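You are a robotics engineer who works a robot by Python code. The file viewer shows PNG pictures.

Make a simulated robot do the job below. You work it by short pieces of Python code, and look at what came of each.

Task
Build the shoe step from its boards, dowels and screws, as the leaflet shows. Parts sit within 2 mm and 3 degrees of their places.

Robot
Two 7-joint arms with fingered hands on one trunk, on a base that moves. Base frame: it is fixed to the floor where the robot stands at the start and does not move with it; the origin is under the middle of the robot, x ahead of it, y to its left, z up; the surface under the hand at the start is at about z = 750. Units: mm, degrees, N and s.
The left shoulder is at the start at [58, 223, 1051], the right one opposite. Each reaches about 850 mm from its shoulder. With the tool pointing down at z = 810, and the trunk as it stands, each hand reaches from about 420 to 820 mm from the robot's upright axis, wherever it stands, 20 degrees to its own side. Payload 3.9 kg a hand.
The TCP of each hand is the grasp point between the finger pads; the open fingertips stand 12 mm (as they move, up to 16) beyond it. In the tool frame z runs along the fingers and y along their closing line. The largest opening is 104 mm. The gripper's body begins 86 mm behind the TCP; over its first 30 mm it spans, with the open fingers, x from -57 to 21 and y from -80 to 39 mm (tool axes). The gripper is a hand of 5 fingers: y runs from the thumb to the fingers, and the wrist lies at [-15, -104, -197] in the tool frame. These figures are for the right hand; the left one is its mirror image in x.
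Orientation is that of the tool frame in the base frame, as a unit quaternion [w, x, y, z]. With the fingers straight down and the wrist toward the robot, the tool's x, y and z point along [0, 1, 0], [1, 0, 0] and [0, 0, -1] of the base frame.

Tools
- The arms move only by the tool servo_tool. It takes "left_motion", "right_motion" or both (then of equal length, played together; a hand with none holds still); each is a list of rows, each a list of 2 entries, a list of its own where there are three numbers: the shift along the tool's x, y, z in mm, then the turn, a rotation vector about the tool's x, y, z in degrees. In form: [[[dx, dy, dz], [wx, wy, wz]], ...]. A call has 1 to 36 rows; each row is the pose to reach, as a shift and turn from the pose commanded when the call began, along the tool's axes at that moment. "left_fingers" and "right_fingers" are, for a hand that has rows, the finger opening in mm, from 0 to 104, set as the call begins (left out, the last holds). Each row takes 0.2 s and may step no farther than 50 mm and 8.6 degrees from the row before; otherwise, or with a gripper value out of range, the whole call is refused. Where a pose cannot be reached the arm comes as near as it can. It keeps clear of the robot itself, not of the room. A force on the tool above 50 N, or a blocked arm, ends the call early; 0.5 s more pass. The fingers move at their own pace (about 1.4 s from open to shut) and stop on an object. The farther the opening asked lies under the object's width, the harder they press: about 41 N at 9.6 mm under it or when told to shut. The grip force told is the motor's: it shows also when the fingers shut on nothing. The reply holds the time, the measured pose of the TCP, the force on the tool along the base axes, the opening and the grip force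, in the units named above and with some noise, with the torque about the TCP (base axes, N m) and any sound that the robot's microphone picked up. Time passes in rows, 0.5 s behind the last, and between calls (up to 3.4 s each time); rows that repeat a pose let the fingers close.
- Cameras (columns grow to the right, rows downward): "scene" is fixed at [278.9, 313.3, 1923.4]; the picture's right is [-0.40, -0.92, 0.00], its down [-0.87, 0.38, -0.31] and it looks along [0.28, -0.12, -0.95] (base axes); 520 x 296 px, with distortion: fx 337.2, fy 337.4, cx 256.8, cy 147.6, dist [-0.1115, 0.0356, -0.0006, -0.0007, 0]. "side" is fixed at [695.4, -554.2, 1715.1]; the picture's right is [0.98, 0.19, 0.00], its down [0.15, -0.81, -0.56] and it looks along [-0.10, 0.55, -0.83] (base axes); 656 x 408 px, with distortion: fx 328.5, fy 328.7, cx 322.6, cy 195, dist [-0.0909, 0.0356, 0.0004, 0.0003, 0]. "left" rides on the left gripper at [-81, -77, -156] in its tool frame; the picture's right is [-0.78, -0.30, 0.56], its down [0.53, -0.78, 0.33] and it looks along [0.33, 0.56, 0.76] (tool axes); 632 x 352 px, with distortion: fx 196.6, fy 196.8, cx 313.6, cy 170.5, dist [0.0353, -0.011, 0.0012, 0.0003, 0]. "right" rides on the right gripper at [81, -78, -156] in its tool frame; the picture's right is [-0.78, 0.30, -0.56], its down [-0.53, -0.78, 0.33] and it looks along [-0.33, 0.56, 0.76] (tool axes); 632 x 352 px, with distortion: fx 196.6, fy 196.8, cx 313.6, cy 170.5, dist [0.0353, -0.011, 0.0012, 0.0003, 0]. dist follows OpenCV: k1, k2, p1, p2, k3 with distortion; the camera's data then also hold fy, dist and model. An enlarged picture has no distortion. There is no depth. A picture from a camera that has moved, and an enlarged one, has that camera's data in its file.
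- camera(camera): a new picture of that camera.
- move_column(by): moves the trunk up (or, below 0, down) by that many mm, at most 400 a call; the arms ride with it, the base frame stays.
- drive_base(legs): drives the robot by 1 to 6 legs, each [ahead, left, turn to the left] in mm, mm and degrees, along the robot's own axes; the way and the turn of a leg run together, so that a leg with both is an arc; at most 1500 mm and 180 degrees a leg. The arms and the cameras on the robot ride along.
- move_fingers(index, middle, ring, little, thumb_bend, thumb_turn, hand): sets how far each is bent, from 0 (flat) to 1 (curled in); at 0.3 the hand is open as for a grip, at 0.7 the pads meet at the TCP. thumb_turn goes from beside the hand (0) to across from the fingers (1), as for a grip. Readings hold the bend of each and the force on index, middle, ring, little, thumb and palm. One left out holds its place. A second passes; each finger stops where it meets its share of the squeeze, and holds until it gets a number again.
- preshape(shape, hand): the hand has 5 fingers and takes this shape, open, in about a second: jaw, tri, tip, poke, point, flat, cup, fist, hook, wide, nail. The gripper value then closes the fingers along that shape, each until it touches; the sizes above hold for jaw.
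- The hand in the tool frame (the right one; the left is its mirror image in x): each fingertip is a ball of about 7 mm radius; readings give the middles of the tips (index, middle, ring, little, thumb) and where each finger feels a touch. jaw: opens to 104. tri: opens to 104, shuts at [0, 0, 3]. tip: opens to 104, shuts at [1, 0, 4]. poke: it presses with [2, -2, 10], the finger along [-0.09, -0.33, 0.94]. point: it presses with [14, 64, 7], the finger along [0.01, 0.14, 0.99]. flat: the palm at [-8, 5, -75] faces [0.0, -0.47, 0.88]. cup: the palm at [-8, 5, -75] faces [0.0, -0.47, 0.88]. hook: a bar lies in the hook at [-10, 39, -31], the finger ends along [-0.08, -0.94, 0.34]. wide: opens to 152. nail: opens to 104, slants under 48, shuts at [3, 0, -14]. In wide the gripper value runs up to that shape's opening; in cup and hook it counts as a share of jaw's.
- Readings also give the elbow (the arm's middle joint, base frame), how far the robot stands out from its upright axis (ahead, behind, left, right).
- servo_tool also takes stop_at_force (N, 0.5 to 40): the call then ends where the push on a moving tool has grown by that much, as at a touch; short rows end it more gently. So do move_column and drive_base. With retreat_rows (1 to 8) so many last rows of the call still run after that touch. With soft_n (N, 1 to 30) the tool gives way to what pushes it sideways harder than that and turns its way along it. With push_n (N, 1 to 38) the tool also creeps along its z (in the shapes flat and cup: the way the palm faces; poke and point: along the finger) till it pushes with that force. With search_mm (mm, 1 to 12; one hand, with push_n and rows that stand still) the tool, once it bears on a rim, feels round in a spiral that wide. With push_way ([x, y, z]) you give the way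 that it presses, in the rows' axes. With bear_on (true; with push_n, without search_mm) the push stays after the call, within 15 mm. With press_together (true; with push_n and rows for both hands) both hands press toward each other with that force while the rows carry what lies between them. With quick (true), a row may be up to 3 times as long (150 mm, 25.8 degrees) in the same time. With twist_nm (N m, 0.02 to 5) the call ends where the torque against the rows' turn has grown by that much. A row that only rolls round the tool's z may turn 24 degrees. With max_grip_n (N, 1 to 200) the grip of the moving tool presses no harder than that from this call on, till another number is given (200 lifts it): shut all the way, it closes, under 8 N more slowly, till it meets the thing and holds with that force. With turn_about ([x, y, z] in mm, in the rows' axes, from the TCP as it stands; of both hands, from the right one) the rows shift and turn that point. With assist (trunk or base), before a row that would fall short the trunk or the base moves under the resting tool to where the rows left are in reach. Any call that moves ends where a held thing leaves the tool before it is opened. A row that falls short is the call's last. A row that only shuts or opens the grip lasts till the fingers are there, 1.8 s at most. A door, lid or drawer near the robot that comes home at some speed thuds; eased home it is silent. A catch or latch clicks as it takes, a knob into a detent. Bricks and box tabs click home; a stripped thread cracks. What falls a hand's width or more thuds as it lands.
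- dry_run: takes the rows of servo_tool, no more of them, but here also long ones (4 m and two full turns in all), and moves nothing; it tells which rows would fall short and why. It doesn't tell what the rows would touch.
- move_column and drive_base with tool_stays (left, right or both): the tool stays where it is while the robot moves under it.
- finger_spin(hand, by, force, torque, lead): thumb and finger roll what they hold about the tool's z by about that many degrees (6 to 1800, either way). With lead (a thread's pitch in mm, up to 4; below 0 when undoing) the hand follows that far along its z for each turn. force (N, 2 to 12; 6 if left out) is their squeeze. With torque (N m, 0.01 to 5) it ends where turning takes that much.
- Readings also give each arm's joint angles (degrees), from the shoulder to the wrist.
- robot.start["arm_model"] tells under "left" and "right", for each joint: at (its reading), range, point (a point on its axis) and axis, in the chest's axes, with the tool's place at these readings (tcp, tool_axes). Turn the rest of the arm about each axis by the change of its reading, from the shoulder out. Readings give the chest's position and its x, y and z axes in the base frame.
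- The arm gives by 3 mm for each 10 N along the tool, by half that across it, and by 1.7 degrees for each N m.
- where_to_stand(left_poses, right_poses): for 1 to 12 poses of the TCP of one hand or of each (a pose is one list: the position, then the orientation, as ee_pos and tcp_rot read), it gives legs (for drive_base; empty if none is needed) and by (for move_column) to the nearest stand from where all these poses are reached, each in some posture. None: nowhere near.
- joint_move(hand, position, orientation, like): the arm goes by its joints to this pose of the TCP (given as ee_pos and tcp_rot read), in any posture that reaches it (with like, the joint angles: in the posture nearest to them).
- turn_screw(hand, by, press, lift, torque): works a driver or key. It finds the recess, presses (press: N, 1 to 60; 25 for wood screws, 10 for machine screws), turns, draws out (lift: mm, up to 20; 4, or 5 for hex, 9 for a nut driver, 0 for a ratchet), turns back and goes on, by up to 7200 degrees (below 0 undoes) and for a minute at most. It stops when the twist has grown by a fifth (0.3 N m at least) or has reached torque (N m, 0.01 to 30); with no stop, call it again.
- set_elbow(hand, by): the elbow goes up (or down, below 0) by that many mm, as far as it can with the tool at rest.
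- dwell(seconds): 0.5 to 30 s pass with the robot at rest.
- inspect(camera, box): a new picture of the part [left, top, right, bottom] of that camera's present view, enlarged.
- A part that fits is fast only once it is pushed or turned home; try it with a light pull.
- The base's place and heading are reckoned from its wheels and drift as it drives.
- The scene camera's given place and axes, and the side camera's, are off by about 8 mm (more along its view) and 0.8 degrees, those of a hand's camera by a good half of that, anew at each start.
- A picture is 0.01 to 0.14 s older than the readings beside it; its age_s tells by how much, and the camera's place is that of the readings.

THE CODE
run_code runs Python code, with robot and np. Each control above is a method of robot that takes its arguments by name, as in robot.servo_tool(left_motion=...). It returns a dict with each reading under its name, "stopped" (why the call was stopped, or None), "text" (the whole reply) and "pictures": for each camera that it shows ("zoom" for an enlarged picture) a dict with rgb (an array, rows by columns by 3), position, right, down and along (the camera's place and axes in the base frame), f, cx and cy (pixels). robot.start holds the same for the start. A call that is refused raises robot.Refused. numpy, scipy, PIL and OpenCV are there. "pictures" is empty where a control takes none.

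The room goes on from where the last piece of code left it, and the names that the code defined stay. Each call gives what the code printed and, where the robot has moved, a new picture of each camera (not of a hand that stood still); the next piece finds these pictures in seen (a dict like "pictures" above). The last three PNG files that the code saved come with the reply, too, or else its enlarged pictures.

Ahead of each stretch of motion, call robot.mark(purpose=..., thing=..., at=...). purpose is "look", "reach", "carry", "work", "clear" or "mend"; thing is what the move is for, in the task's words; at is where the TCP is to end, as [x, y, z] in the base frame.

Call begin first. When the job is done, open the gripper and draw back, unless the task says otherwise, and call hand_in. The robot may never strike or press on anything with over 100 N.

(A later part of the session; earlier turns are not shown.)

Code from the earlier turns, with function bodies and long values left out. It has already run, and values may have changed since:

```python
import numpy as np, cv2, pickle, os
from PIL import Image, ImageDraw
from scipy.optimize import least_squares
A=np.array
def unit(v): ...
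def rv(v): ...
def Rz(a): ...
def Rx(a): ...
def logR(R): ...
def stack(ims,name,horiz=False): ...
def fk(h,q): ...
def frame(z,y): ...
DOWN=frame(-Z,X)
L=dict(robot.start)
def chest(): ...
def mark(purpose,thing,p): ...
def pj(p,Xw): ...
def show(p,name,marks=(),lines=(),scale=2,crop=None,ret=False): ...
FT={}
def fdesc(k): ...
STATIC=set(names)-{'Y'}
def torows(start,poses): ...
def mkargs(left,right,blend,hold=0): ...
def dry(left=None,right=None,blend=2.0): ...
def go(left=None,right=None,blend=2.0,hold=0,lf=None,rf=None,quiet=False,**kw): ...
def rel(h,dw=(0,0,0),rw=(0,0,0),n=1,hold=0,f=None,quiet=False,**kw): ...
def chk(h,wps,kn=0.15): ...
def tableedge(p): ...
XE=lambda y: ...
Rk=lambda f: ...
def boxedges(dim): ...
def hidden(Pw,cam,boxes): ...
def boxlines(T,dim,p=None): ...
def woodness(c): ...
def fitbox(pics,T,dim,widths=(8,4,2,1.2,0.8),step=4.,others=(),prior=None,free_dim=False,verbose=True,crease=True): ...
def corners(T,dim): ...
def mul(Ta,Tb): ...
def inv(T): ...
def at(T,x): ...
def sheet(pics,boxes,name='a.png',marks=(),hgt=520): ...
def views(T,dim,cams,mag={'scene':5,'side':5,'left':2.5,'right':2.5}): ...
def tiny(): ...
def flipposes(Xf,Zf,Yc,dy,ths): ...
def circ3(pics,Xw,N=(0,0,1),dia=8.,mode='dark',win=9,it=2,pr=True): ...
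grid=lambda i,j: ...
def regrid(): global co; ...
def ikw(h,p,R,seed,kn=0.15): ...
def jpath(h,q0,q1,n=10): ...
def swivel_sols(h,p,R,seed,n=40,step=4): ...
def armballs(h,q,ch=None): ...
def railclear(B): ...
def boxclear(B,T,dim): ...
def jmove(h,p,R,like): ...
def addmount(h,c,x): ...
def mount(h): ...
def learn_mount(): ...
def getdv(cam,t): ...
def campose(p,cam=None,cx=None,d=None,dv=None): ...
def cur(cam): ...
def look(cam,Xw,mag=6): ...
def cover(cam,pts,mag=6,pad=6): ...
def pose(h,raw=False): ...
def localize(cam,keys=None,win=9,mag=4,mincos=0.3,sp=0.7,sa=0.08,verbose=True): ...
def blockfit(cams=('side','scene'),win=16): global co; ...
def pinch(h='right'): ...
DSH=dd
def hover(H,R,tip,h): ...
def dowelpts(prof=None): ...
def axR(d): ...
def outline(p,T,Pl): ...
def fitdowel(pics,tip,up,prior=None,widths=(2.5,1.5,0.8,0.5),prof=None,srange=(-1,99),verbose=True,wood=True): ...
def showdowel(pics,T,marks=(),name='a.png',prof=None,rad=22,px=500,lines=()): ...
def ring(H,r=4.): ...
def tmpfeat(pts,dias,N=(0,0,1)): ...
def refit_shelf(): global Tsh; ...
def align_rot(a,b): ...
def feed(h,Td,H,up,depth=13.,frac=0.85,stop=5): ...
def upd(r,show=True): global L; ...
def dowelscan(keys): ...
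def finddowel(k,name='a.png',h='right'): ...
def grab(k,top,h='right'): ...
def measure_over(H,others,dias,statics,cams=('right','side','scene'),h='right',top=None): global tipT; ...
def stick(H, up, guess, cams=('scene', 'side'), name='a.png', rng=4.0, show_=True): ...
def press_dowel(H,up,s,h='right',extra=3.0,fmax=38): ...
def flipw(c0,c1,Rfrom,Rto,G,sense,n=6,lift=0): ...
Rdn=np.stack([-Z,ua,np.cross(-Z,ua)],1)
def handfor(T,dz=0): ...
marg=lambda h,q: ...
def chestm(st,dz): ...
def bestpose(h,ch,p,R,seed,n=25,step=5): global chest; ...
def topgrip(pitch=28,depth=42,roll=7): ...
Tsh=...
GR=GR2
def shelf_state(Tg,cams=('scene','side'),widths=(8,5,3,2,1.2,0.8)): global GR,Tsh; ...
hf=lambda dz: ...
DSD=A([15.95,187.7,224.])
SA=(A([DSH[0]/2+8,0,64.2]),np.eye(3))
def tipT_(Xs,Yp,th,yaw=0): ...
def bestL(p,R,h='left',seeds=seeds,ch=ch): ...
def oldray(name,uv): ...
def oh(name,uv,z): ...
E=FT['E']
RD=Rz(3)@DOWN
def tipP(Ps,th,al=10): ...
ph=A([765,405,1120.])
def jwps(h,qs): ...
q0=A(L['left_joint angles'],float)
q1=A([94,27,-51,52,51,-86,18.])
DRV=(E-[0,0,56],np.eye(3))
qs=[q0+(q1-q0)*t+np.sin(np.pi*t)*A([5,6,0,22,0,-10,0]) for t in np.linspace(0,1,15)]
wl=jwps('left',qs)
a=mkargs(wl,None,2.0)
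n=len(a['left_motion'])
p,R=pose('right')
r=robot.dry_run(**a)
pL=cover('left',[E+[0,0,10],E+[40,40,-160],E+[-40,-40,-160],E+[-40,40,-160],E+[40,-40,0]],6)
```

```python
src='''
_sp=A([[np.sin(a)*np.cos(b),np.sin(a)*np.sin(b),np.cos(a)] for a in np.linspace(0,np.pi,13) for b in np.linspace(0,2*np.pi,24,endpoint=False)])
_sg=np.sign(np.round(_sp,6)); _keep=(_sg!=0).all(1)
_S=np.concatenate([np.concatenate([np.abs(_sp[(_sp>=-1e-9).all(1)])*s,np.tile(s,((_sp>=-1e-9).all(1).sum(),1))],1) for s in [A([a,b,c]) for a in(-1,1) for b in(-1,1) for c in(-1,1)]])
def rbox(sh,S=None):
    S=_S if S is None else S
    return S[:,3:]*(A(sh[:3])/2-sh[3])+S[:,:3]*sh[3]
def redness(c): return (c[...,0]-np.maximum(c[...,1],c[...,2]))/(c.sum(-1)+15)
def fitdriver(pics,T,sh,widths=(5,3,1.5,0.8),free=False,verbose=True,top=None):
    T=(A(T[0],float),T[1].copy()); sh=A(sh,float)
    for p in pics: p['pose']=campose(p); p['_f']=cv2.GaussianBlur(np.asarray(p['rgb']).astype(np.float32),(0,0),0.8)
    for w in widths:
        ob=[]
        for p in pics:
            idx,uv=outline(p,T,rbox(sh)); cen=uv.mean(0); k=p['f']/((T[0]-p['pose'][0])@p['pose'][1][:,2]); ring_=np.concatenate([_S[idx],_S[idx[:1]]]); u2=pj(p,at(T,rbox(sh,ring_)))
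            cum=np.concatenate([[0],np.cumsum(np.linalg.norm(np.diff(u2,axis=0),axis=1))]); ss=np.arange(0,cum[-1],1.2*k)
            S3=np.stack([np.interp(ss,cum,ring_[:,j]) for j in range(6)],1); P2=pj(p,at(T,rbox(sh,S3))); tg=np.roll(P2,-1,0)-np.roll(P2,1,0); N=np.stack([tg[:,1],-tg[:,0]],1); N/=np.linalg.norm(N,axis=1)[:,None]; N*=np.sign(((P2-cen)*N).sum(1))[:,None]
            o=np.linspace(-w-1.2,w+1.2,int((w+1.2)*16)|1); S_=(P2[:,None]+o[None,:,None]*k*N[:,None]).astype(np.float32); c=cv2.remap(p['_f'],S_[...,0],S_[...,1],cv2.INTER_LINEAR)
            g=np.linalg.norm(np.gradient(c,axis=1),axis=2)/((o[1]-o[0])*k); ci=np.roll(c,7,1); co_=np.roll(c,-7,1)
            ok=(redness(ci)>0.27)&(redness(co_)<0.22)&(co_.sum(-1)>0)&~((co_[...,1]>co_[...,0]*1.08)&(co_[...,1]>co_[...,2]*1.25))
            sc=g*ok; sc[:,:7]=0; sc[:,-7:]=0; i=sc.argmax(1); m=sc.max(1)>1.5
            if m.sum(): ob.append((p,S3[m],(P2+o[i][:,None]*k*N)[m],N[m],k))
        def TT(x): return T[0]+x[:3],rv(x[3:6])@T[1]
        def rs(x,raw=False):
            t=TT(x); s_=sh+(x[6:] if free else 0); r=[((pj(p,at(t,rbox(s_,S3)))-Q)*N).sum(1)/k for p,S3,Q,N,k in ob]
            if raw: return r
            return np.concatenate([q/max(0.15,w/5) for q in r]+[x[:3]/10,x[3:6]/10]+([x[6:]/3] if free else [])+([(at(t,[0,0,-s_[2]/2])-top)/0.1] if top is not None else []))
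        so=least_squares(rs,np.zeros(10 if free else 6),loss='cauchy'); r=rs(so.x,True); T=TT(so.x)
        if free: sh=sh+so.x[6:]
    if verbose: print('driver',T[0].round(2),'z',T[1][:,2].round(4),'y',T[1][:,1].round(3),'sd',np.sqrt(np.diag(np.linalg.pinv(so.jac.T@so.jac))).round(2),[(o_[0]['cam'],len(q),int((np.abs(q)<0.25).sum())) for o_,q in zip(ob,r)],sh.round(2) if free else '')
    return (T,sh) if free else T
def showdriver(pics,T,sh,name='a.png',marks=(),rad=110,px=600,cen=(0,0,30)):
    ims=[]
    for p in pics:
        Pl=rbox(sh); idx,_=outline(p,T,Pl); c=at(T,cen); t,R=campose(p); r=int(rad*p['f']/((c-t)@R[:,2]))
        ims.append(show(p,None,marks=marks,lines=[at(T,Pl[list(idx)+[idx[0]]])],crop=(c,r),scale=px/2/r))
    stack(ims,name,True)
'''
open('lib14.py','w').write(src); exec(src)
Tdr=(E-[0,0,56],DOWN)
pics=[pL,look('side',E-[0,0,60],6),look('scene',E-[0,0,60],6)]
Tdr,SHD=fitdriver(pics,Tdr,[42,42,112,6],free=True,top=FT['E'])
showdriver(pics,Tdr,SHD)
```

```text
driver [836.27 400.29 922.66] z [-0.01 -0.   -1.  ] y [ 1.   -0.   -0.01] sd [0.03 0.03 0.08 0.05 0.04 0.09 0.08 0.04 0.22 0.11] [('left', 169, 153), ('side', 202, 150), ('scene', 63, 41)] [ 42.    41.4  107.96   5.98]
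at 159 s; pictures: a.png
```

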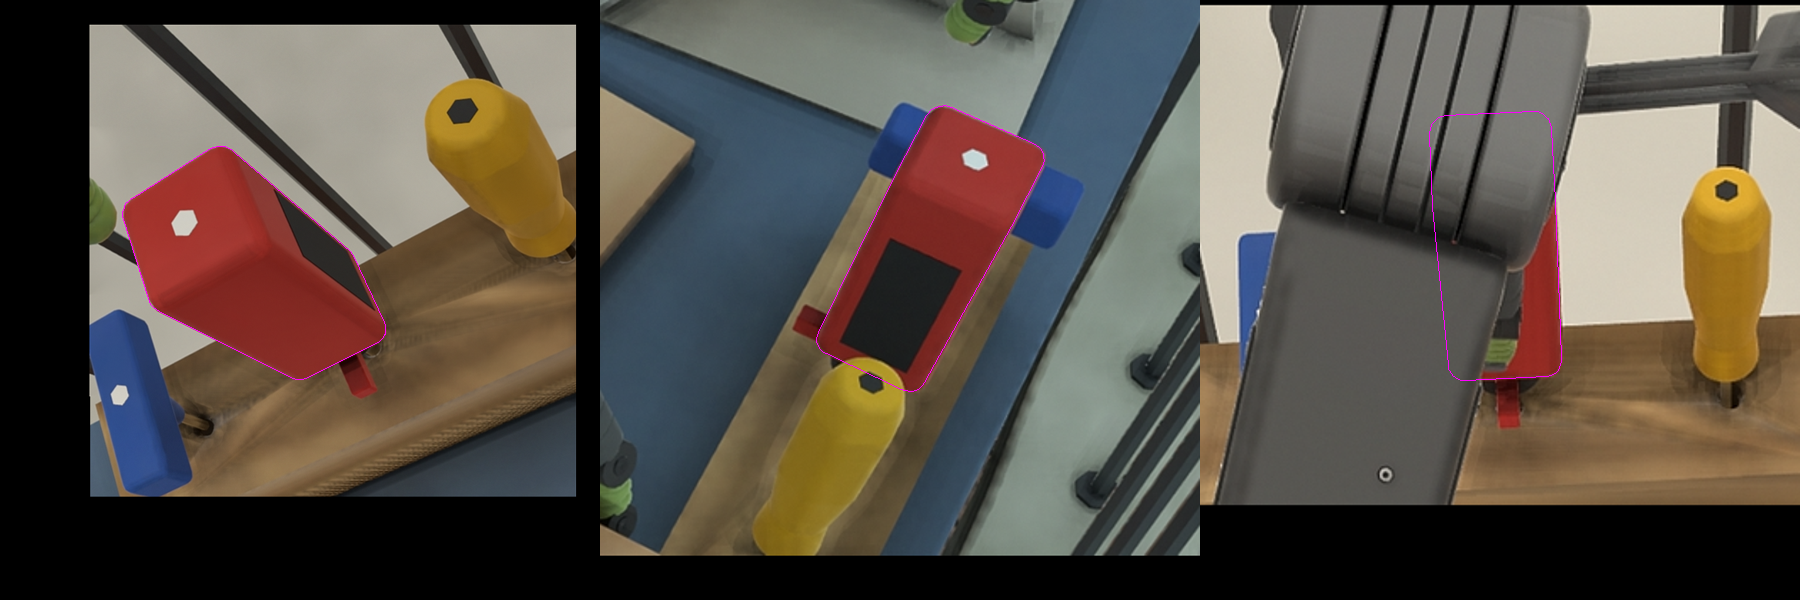

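```python
SHD=A([42,41.6,108,6.]); Tdr0=(Tdr[0].copy(),Tdr[1].copy()); print(Tdr0)
RG=frame(Tdr0[1][:,2],Tdr0[1][:,1]); GD=A([0.5,0,6.])   # TCP in the driver's frame
pg=at(Tdr0,GD)
wl=[(pg+[-4,0,88],RG,25),(pg+[0,0,62],RG,25),(pg+[0,0,22],RG,22)]
r=dry(left=wl+[(pg,RG)])
if 'every row' in r['text']:
    go(left=wl,blend=1.5)
    pics=[cover('left',corners(Tdr0,SHD[:3]),3),look('side',E-[0,0,60],6)]
    Td=fitdriver(pics,Tdr0,SHD); print('driver in tool',mul(inv(pose('left')),Td)[0].round(1),L['left_fingertips'])
    showdriver(pics,Td,SHD)
```

```text
(array([836.27, 400.29, 922.66]), array([[ 0.  ,  1.  , -0.01],
       [ 1.  , -0.  , -0.  ],
       [-0.  , -0.01, -1.  ]]))
rows 9 every row is in reach
left fingertips at the last pose, as now bent (base frame): [[966.0, 56.0, 912.0], [972.0, 72.0, 912.0], [979.0, 87.0, 916.0], [986.0, 101.0, 930.0], [885.0, 93.0, 914.0]]
t=161.6 stopped=None | left joints allow a turn about the tool's z of: [20.0, -50.0]
  L [835.1 401.2 938.2] z [-0.01  0.   -1.  ] y [ 1.   -0.   -0.01] F [ 0.6 -1.3  0.1] M [-0.02 -0.03  0.03] gap 74.6 grip 0.0 q [ 92  20 -46  38  46 -73   8]
driver [836.31 401.18 922.01] z [-0.01 -0.   -1.  ] y [ 1.   -0.01 -0.01] sd [0.03 0.04 0.08 0.06 0.03 0.12] [('left', 172, 142), ('side', 196, 101)] 
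driver in tool [-0.   1.5 16.2] [[-5.8, 44.1, 3.8], [11.1, 44.1, 4.8], [27.9, 44.7, -0.5], [42.8, 46.1, -13.7], [0.1, -45.1, 3.1]]
at 162 s; pictures: scene, left, side, a.png
```

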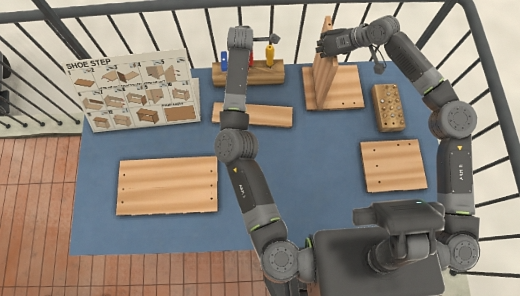

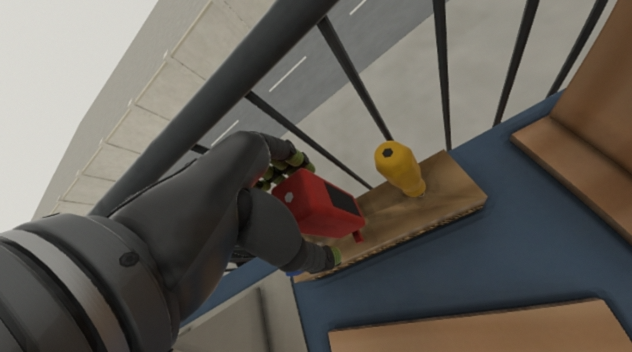

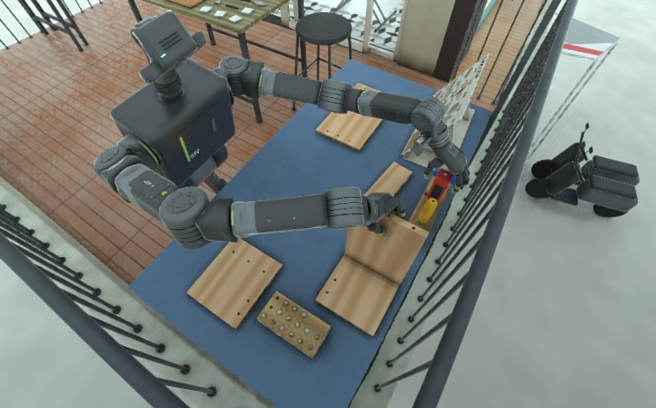

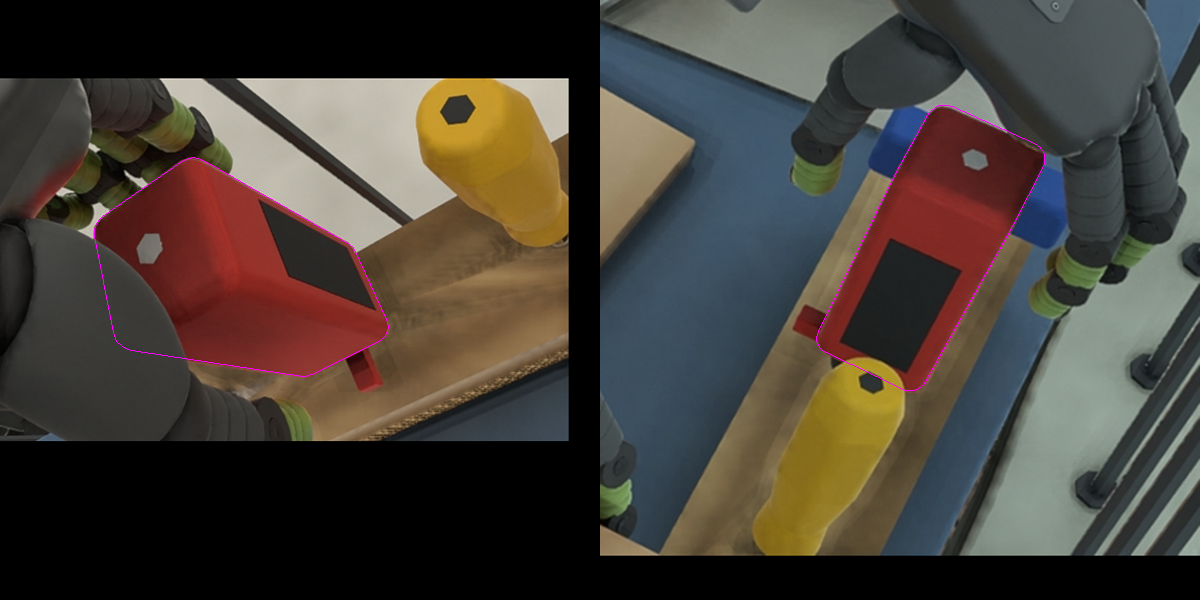

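```python
p,R=pose('left')
rows=[[[0.3,1.8,z],[0,0,0]] for z in (5,10,14,18,21,23)]
upd(robot.servo_tool(left_motion=rows,left_fingers=58,stop_at_force=3)); print(L['left_finger forces'])
pics=[cover('left',corners(Tdr0,SHD[:3]),3)]
Td=fitdriver(pics+[look('side',E-[0,0,60],6)],Tdr0,SHD); print('driver in tool',mul(inv(pose('left')),Td)[0].round(1))
if not L['stopped']:
    rel('left',f=0,hold=1,max_grip_n=200); print(L['left_finger forces'],L.get('left_touch'),L['left_fingertips'])
    pics=[cover('left',corners(Tdr0,SHD[:3]),3),look('side',E-[0,0,60],6)]
    Td=fitdriver(pics,Tdr0,SHD); G_=mul(inv(pose('left')),Td); print('driver in tool',G_[0].round(1),logR(G_[1]).round(2))
showdriver(pics,Td,SHD)
```

```text
t=163.3 stopped=None | left joints allow a turn about the tool's z of: [20.0, -50.0]
  L [837.3 401.9 914. ] z [-0.02 -0.   -1.  ] y [ 1.   -0.   -0.02] F [ 0.6 -0.1 -0.3] M [ 0.03  0.01 -0.01] gap 57.5 grip 0.0 q [ 89  20 -45  38  46 -71   8]
  R [ 767.6  134.4 1008.8] z [ 0.46  0.04 -0.89] y [-0.16  0.99 -0.04] F [-1.4 -1.6 12.4] M [-0.02  0.02  0.02] gap 8.6 grip 41.0 q [112   8 -96  42 127 -62 -79]
[0.0, 0.0, 0.0, 0.0, 0.1, 0.0]
driver [835.55 400.53 921.99] z [-0. -0. -1.] y [ 1.   -0.02 -0.  ] sd [0.04 0.05 0.11 0.06 0.05 0.19] [('left', 139, 105), ('side', 137, 84)] 
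driver in tool [-1.4 -1.9 -8. ]
t=164.8 stopped=None | left joints allow a turn about the tool's z of: [20.0, -50.0]
  L [837.  402.1 914. ] z [-0.02 -0.   -1.  ] y [ 1.   -0.   -0.02] F [-0.7 -1.5 -0.7] M [-0.02 -0.01  0.  ] gap 28.3 grip 41.0 q [ 89  20 -45  38  46 -71   8]
[24.1, 14.0, 0.1, 0.0, 38.7, 0.0] [[-6.5, 21.7, 5.2], [11.3, 22.8, 3.9], None, None, [0.0, -19.9, 2.2]] [[-7.0, 25.1, 5.3], [11.1, 26.0, 3.7], [27.6, 19.5, 1.1], [43.6, 21.1, -12.4], [-0.7, -24.2, 3.2]]
driver [838.37 400.83 922.3 ] z [-0.03 -0.   -1.  ] y [ 1.    0.01 -0.03] sd [0.03 0.03 0.08 0.06 0.05 0.11] [('left', 119, 100), ('side', 142, 96)] 
driver in tool [-1.3  1.2 -8.3] [ 0.71 -0.13 -0.47]
at 165 s; pictures: scene, left, side, a.png
```

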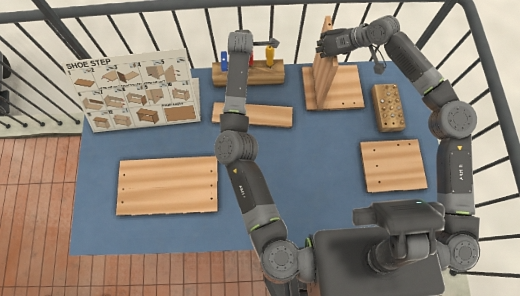

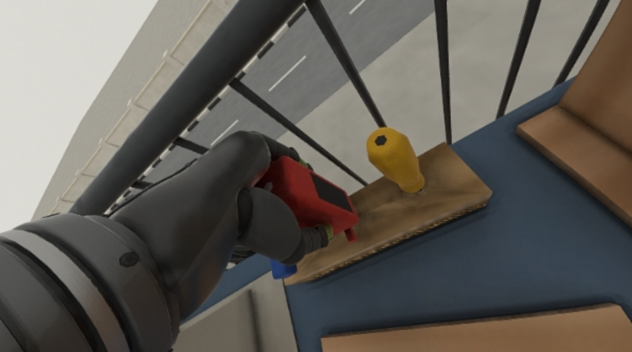

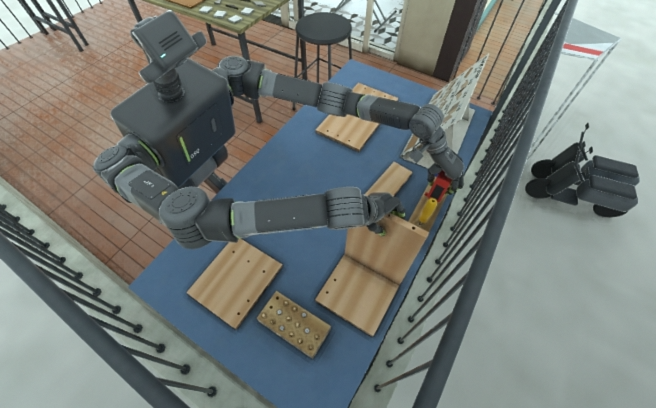

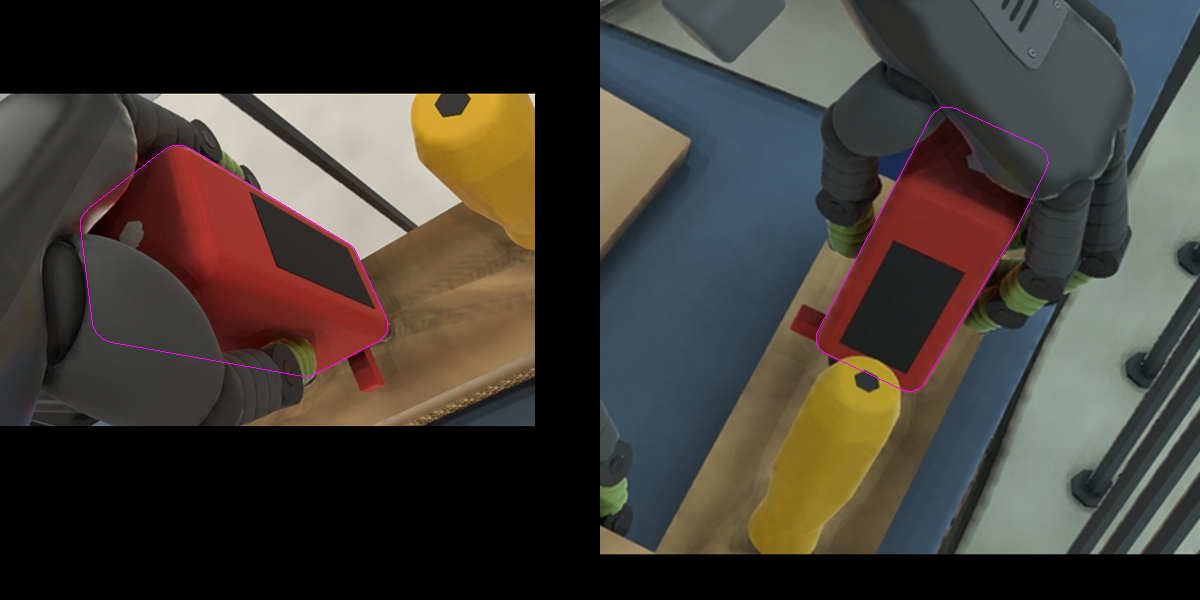

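```python
STATIC-= {'E'}
p,R=pose('left'); PRACK=(p.copy(),R.copy()); up_=A([0.012,0,1])
ppark=A([500,570,1010.])
wl=[(p+up_*20,R,10),(p+up_*92,R,24),(A([690,440,1020.]),Rz(10)@DOWN,38),(ppark,Rz(20)@DOWN,38)]
r=dry(left=wl)
if 'every row' in r['text']:
    mark('carry','electric driver',ppark); go(left=wl,blend=1.5); print(L['left_finger forces'])
    Tg=mul(pose('left'),G_); tipg=at(Tg,[0,0,150])
    pics=[cover(c,list(corners(Tg,SHD[:3]))+[tipg,at(Tg,[0,0,175])],m,pad=8) for c,m in (('left',4),('side',6),('scene',6))]
    Td=fitdriver(pics,Tg,SHD); G_=mul(inv(pose('left')),Td); print('driver in tool',G_[0].round(1),logR(G_[1]).round(2))
    showdriver(pics,Td,SHD,marks=[at(Td,[0,0,z]) for z in (100,120,140,160)],rad=130,cen=(0,0,60))
```

```text
rows 18 every row is in reach
left fingertips at the last pose, as now bent (base frame): [[699.0, 347.0, 1005.0], [700.0, 365.0, 1006.0], [694.0, 382.0, 1009.0], [696.0, 397.0, 1022.0], [650.0, 355.0, 1007.0]]
t=168.8 stopped=None | left joints allow a turn about the tool's z of: [110.0, -30.0]
  L [ 499.8  570.8 1009.4] z [ 0.01 -0.   -1.  ] y [0.94 0.34 0.01] F [-0.1 -0.5 -3. ] M [-0.   -0.02 -0.03] gap 25.8 grip 41.3 q [ 55  90 -20 118  76 -88  45]
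[25.2, 12.1, 0.1, 0.0, 37.2, 0.0]
driver [ 501.13  567.44 1016.63] z [ 0.   -0.01 -1.  ] y [0.93 0.36 0.  ] sd [0.02 0.04 0.08 0.06 0.04 0.1 ] [('left', 120, 60), ('side', 183, 113), ('scene', 38, 14)] 
driver in tool [-3.6  0.1 -7.3] [ 0.18 -0.25 -0.86]
at 169 s; pictures: scene, left, side, a.png
```

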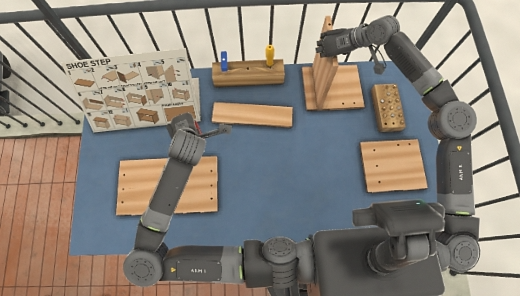

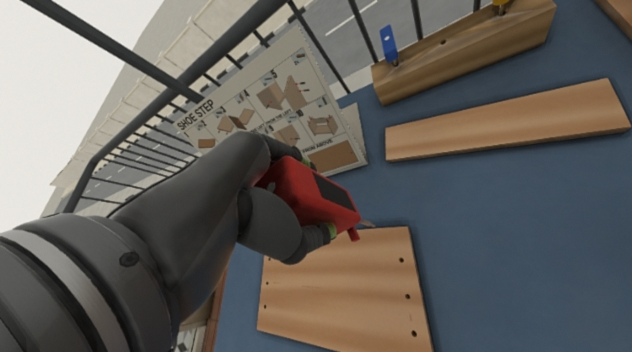

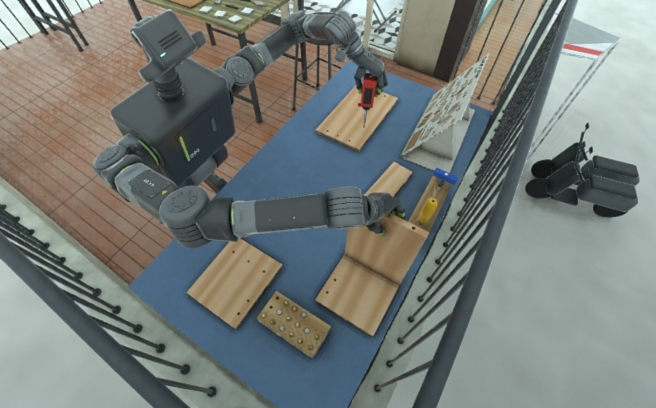

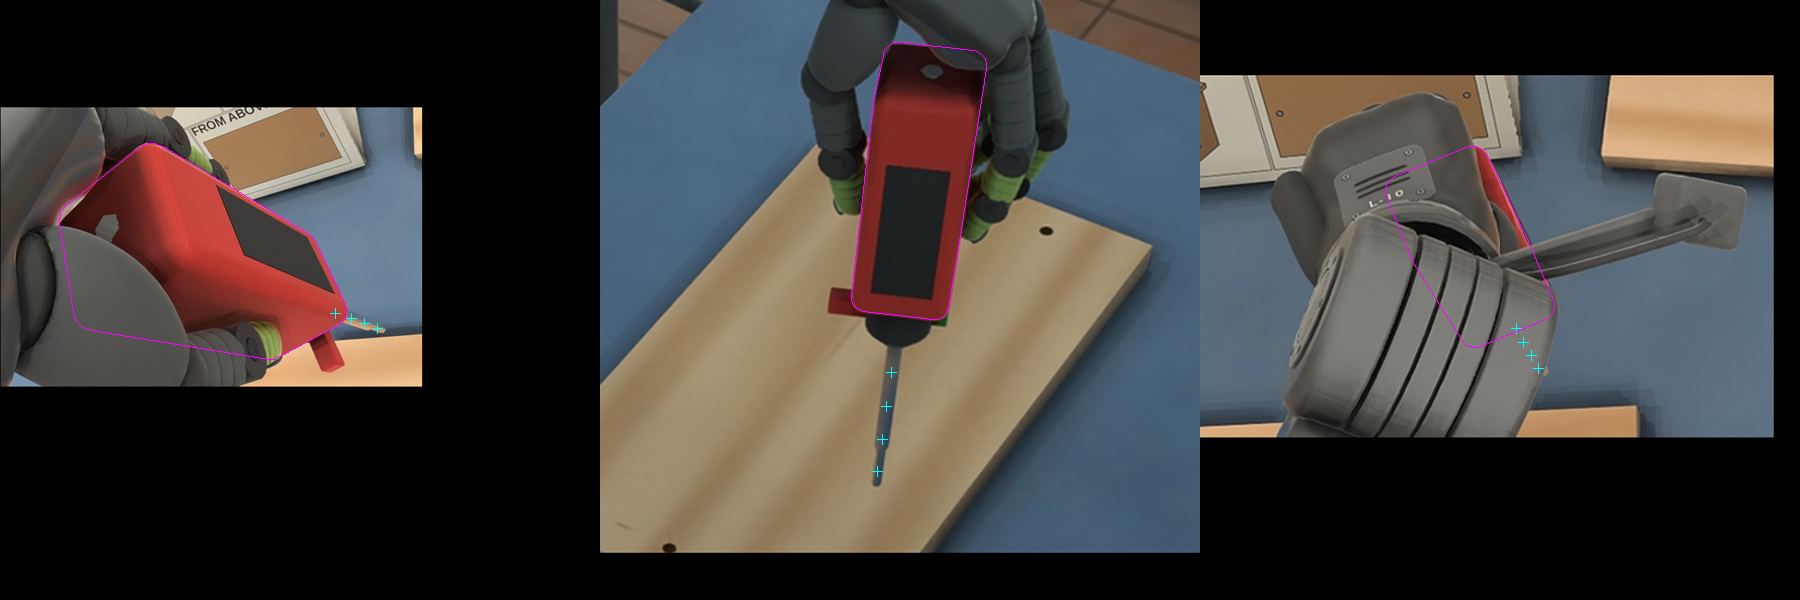

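```python
print(sorted(STATIC))
localize('left',keys=['T1','T2','T3','T4','T5','T6','K'],mincos=0.2)
pics=[cover(c,list(corners(Td,SHD[:3]))+[at(Td,[0,0,180])],m,pad=8) for c,m in (('left',5),('side',6))]
Td=fitdriver(pics,Td,SHD,widths=(2,1.2,0.8)); G_=mul(inv(pose('left')),Td); print('driver in tool',G_[0].round(1),logR(G_[1]).round(2))
tp=at(Td,[0,0,169]); ims=[]; ZS=[]
for c in ('left','side','scene'):
    z=look(c,tp,6); ZS.append(z); t,R=campose(z); r=int(20*z['f']/((tp-t)@R[:,2]))
    ims.append(show(z,None,marks=[tp,at(Td,[0,0,159])],crop=(tp,r),scale=250/r))
stack(ims,'a.png',True)
hz=[look(c,[835,400,820],6) for c in ('left','side','scene')]; ims=[]
for z in hz:
    t,R=campose(z); r=int(25*z['f']/((A([835,400,820])-t)@R[:,2])); ims.append(show(z,None,marks=[A([835,399.6,820]),at(Tdr0,[0,0,110])],crop=(A([835,400,820.]),r),scale=250/r))
stack(ims,'b.png',True)
```

```text
['A1', 'A2', 'A3', 'A4', 'A5', 'B1', 'B2', 'B3', 'B4', 'B5', 'K', 'T1', 'T2', 'T3', 'T4', 'T5', 'T6']
  loc left ['T1', 'T2', 'T3', 'T4', 'T5', 'T6', 'K'] dv [ 0.61 -0.19 -0.36 -0.02  0.   -0.02] rms 0.05 max 0.08
driver [ 501.37  566.88 1016.97] z [ 0.   -0.01 -1.  ] y [0.93 0.36 0.  ] sd [0.02 0.04 0.07 0.06 0.04 0.09] [('left', 120, 94), ('side', 187, 134)] 
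driver in tool [-3.5  0.4 -7.6] [ 0.22 -0.57 -0.86]
at 169 s; pictures: a.png, b.png
```

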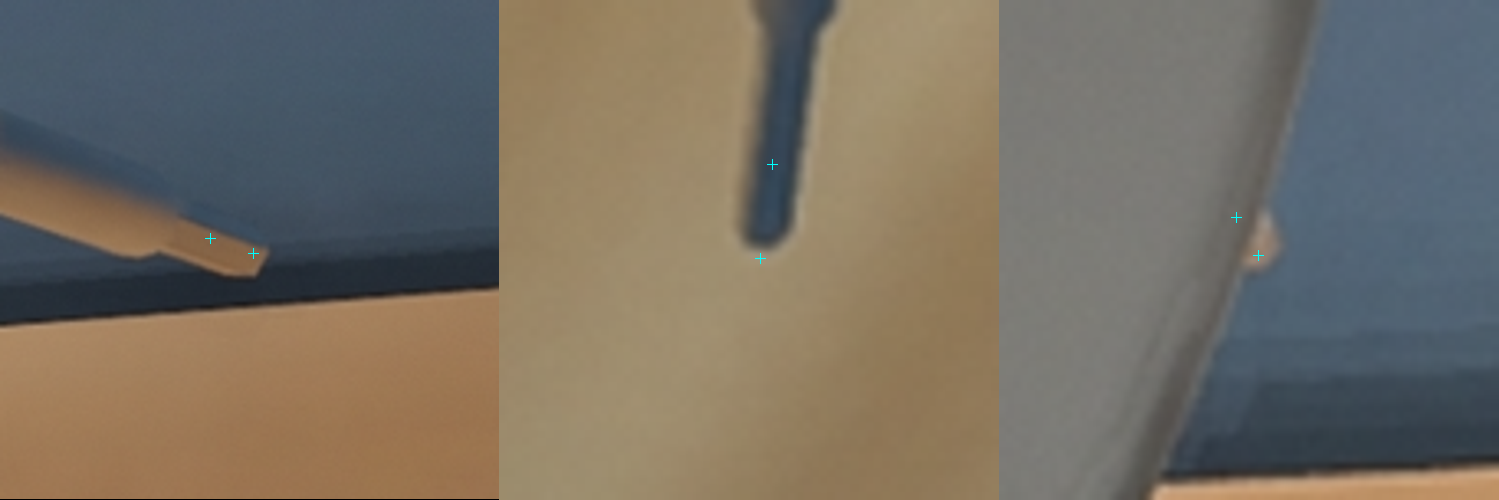

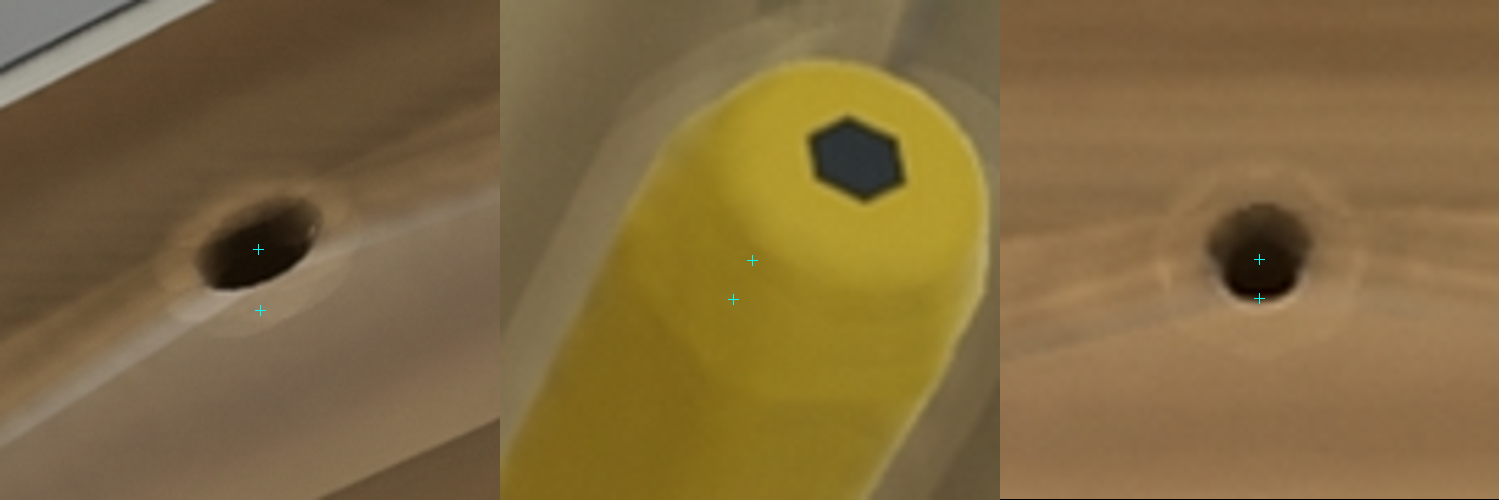

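```python
BITP=[(0,2.0),(0.4,2.2),(17,2.2)]
Tb=fitdowel(ZS[:2],at(Td,[0,0,166.5]),-Td[1][:,2],prof=BITP,srange=(-1,14),wood=False,widths=(1.5,0.8,0.5),prior=lambda t:(t[1][:,2]+Td[1][:,2])/0.003)
print('tip in driver',at(inv(Td),Tb[0]).round(2)); RACKH=A([835.3,399.6,821.])
STATIC-={'A1','A2','A3','A4','A5'}
TA0=mul(Tsh,SA); pv=views(TA0,DSD,('scene','side')); 
TA0,dA=fitbox(pv,TA0,DSD,widths=(3,2,1.2,0.8),others=[(Tsh[0],Tsh[1],DSH)],free_dim=True); print(mul(inv(Tsh),TA0)[0],logR(mul(inv(Tsh),TA0)[1]))
mark('work','shelf with left side',pose('right')[0]+[0,0,12])
rel('right',[0,0,27],n=4,hold=1)
pics=shelf_state(mul(pose('right'),inv(GR)),widths=(5,3,2,1.2,0.8))
TA1=fitbox(views(mul(Tsh,SA),DSD,('scene','side')),mul(Tsh,SA),DSD,widths=(8,5,3,2,1.2,0.8),others=[(Tsh[0],Tsh[1],DSH)]); print(mul(inv(Tsh),TA1)[0],logR(mul(inv(Tsh),TA1)[1]),corners(TA1,DSD)[:,2].round(1))
sheet(views(Tsh,A(DSH)+[20,40,300],('scene','side')),[(Tsh,DSH),(TA1,DSD)])
```

```text
dowel tip [502.15 565.08 850.91] up [-0.    0.01  1.  ] sd [0.04 0.07 0.13 0.18 0.18] [('left', 30, 20), ('side', 44, 41)]
tip in driver [  0.12   0.01 166.07]
fit [769.86  70.41 758.81] sd [0.02 0.02 0.05 0.03 0.03 0.01 0.08 0.03 0.03] [('scene', 291, 224, 0.07), ('side', 164, 157, 0.05)] [ 14.99 188.21 224.17]
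[159.64  -0.16  64.06] [-0.01  0.12 -0.39]
t=170.1 stopped=None | right joints allow a turn about the tool's z of: [40.0, -10.0]
  R [ 768.4  135.9 1023.5] z [ 0.45  0.03 -0.89] y [-0.16  0.99 -0.04] F [ 1.   0.7 -3.8] M [ 0.1   0.03 -0.04] gap 8.4 grip 40.7 q [113   6 -95  39 127 -65 -80]
fit [771.2  138.58 937.09] sd [0.02 0.05 0.18 0.02 0.02 0.04] [('scene', 151, 46, 0.63), ('side', 125, 78, 0.21)] 
grip [-86.3  -2.5   4.1] rot err [-0.94 -0.18  0.71] far tip-hole [1.65 2.41 8.68] near tip-hole [ 1.74  0.95 10.02]
fit [766.42  61.7  798.76] sd [0.05 0.08 0.16 0.09 0.11 0.04] [('scene', 99, 29, 0.5), ('side', 88, 57, 0.09)] 
[139.55  -6.01  74.55] [  0.98 -12.47   9.73] [764.5 815.9 796.9 848.3 749.3 800.6 781.6 833. ]
at 170 s; pictures: scene, right, side, a.png
```

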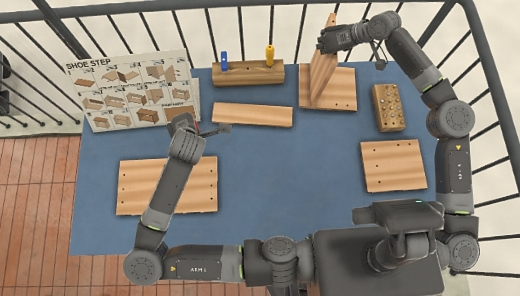

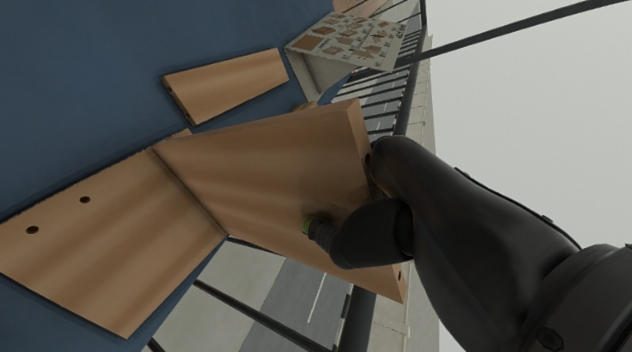

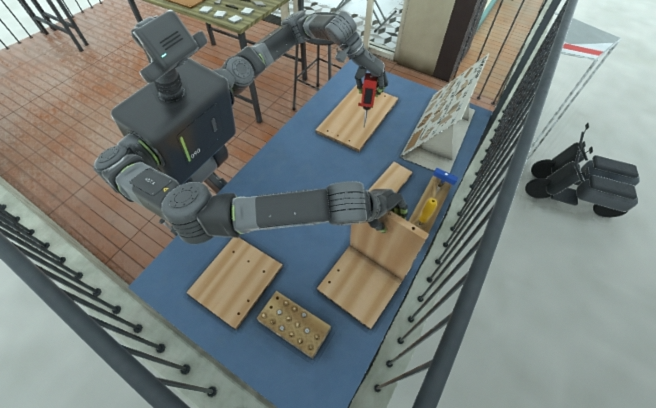

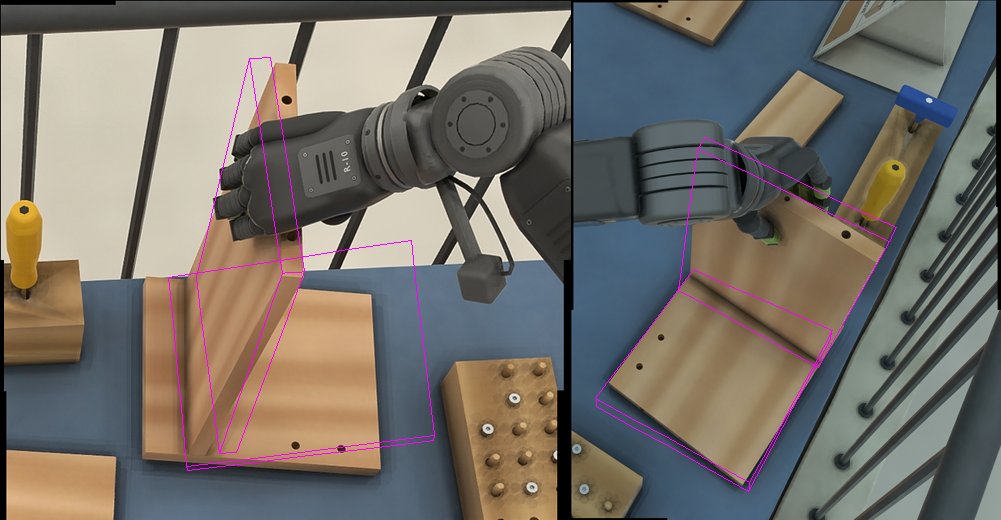

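```python
src='''
def fitasm(pics,T,parts,widths=(8,4,2,1.2,0.8),step=4.,others=(),prior=None,verbose=True,crease=True):
    t,R=A(T[0],float),T[1].copy()
    for p in pics:
        p['pose']=campose(p)
        if '_m' not in p: p['_f']=cv2.GaussianBlur(np.asarray(p['rgb']).astype(np.float32),(0,0),0.8); p['_m']=cv2.erode((np.asarray(p['rgb']).sum(2)>0).astype(np.uint8),np.ones((7,7),np.uint8),borderValue=0)
    for w in widths:
        loc=[]; nor=[]; org=[]; wt=[]; cid=[]
        WB=[mul((t,R),Tl)+(A(dim,float),) for Tl,dim in parts]
        for ci,p in enumerate(pics):
          c0,Rc=p['pose']
          for bi,(tb,Rb,dim) in enumerate(WB):
            oth=list(others)+[b for k,b in enumerate(WB) if k!=bi]
            for a,b,n1,n2 in boxedges(dim):
                v=(c0-tb)@Rb-(a+b)/2; f1,f2=unit(v)@n1,unit(v)@n2
                if max(f1,f2)<=0: continue
                cr=min(f1,f2)>0
                if cr and (not crease or min(f1*dim@np.abs(n2),f2*dim@np.abs(n1))<max(w,1.5)): continue
                Ln=np.linalg.norm(b-a); n=max(2,int(Ln/step)); s=np.linspace(3/Ln,1-3/Ln,n); Pw=tb+(a+(b-a)*s[:,None])@Rb.T
                dep=(Pw-c0)@Rc[:,2]; ok=(dep>30)&~hidden(Pw,c0,oth)
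                for t2,R2,d2 in oth: ok&=np.linalg.norm(np.maximum(np.abs((Pw-t2)@R2)-A(d2)/2,0),axis=1)>1.5
                if ok.sum()==0: continue
                Pw,dep=Pw[ok],dep[ok]; Pl=(Pw-t)@R; e=Rb@unit(b-a)
                N=np.cross(e,Pw-c0); N/=np.linalg.norm(N,axis=1)[:,None]; N*=np.sign(N@(Rb@(n1+n2)))[:,None]
                ss=np.linspace(-w-0.8,w+0.8,int(min(161,(2*w+1.6)*12))|1); uv=pj(p,Pw[:,None]+ss[None,:,None]*N[:,None]).astype(np.float32)
                ok=cv2.remap(p['_m'],uv[...,0],uv[...,1],cv2.INTER_NEAREST).min(1)>0
                if ok.sum()==0: continue
                c=cv2.remap(p['_f'],uv[...,0],uv[...,1],cv2.INTER_LINEAR); ds=ss[1]-ss[0]; k=max(1,int(round(max(0.5,1.5*dep.mean()/p['f'])/ds)))
                cs=cv2.GaussianBlur(c,(0,0),sigmaX=max(0.25/ds,0.5),sigmaY=0.01); gr=np.gradient(cs,axis=1)/ds; g=np.linalg.norm(gr,axis=2)
                ci_=np.roll(c,2*k,1); co=np.roll(c,-2*k,1); wi=woodness(ci_)
                sc=g*(wi>0.07)*((woodness(co)>0.07) if cr else 1)*(1-0.4*(ss/(w+0.8))**2); sc[:,:2]=0; sc[:,-2:]=0
                if not cr: sc=sc*(1+4*np.clip(wi-woodness(co),0,0.3))
                for j in np.nonzero(ok)[0]:
                    i=sc[j].argmax()
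                    if sc[j,i]<=0 or g[j,i]*dep[j]/p['f']<2.0: continue
                    lo,hi=max(i-k,0),min(i+k+1,len(ss)); ww=np.maximum(g[j,lo:hi]-0.5*g[j,i],0); o=(ss[lo:hi]*ww).sum()/ww.sum()
                    Q=Pw[j]+o*N[j]; loc.append(Pl[j]); nor.append(unit(np.cross(e,Q-c0))); org.append(Q); wt.append(min(1.,g[j,i]*dep[j]/p['f']/10)*(0.7 if cr else 1)); cid.append(ci)
        loc,nor,org,wt,cid=A(loc),A(nor),A(org),A(wt),A(cid); sg=max(0.12,w/8)
        def rs(x,raw=False):
            Rn=rv(x[3:6])@R; r=((t+x[:3]+loc@Rn.T-org)*nor).sum(1)
            if raw: return r
            r=[r*wt/sg,x[:3]/(10*w),x[3:6]/(5*w)]
            if prior is not None: r.append(prior(t+x[:3],Rn))
            return np.concatenate(r)
        so=least_squares(rs,np.zeros(6),loss='cauchy'); x=so.x; r=rs(x,True); t=t+x[:3]; R=rv(x[3:6])@R
    sd=np.sqrt(np.diag(np.linalg.pinv(so.jac.T@so.jac))); globals()['FITQ']=int((np.abs(r)<0.3).sum())
    if verbose: print('asm',t.round(2),'sd',sd.round(2),[(p['cam'],int((cid==i).sum()),int(((cid==i)&(np.abs(r)<0.3)).sum())) for i,p in enumerate(pics)])
    return (t,R)
def asmpts(T,parts): return np.concatenate([corners(mul(T,Tl),d) for Tl,d in parts])
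def asmviews(T,parts,cams=('scene','side'),grow=12,mag={'scene':5,'side':5,'left':2.5,'right':2.5}):
    cs=asmpts(T,[(Tl,A(d)+2*grow) for Tl,d in parts]); pts=list(cs)+[(a+b)/2 for a in cs[::2] for b in cs[1::2]]; return [cover(c,pts,mag[c],pad=8) for c in cams]
def asmsheet(pics,T,parts,**k): sheet(pics,[(mul(T,Tl),d) for Tl,d in parts],**k)
I3=np.eye(3); ID=(np.zeros(3),I3)
'''
open('lib15.py','w').write(src); exec(src)
DSD=A([15.95,187.9,224.]); SA=(A([159.6,0,64.1]),I3); PT=[(ID,DSH),(SA,DSD)]
pr,_=pose('right'); T0_=(A([770.,134.7,933.]),Rdn); Tg=(pr+Rx(4.5)@(T0_[0]-pr),Rx(4.5)@Rdn)
pics=asmviews(Tg,PT); Tsh=fitasm(pics,Tg,PT,widths=(14,10,6,4,2,1.2,0.8))
print('rot',logR(Tsh[1]@Rdn.T).round(2),'corners z',corners(mul(Tsh,SA),DSD)[:,2].round(1))
Ts1=fitbox(pics,Tsh,DSH,widths=(2,1.2,0.8),others=[mul(Tsh,SA)+(DSD,)]); Ta1=fitbox(pics,mul(Tsh,SA),DSD,widths=(3,2,1.2,0.8),others=[Tsh+(DSH,)]); e=mul(inv(Ts1),Ta1); print('side rel shelf',e[0].round(2),logR(e[1]).round(2))
print('grip',mul(inv(Tsh),pose('right'))[0].round(1)); asmsheet(pics,Tsh,PT)
```

```text
asm [771.39 142.96 932.3 ] sd [0.01 0.01 0.04 0.   0.01 0.01] [('scene', 534, 472), ('side', 358, 237)]
rot [ 4.71 -0.21 -5.45] corners z [785.2 766.8 785.1 766.7 769.3 750.9 769.2 750.8]
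fit [771.46 142.86 932.51] sd [0.02 0.02 0.04 0.01 0.01 0.01] [('scene', 303, 245, 0.09), ('side', 213, 162, 0.08)] 
fit [766.43  92.33 767.89] sd [0.02 0.02 0.06 0.03 0.03 0.01] [('scene', 287, 223, 0.13), ('side', 193, 164, 0.17)] 
side rel shelf [159.92  -0.2   64.06] [-0.06  0.29 -0.16]
grip [-91.5  -2.3  -0.2]
at 170 s; pictures: a.png
```

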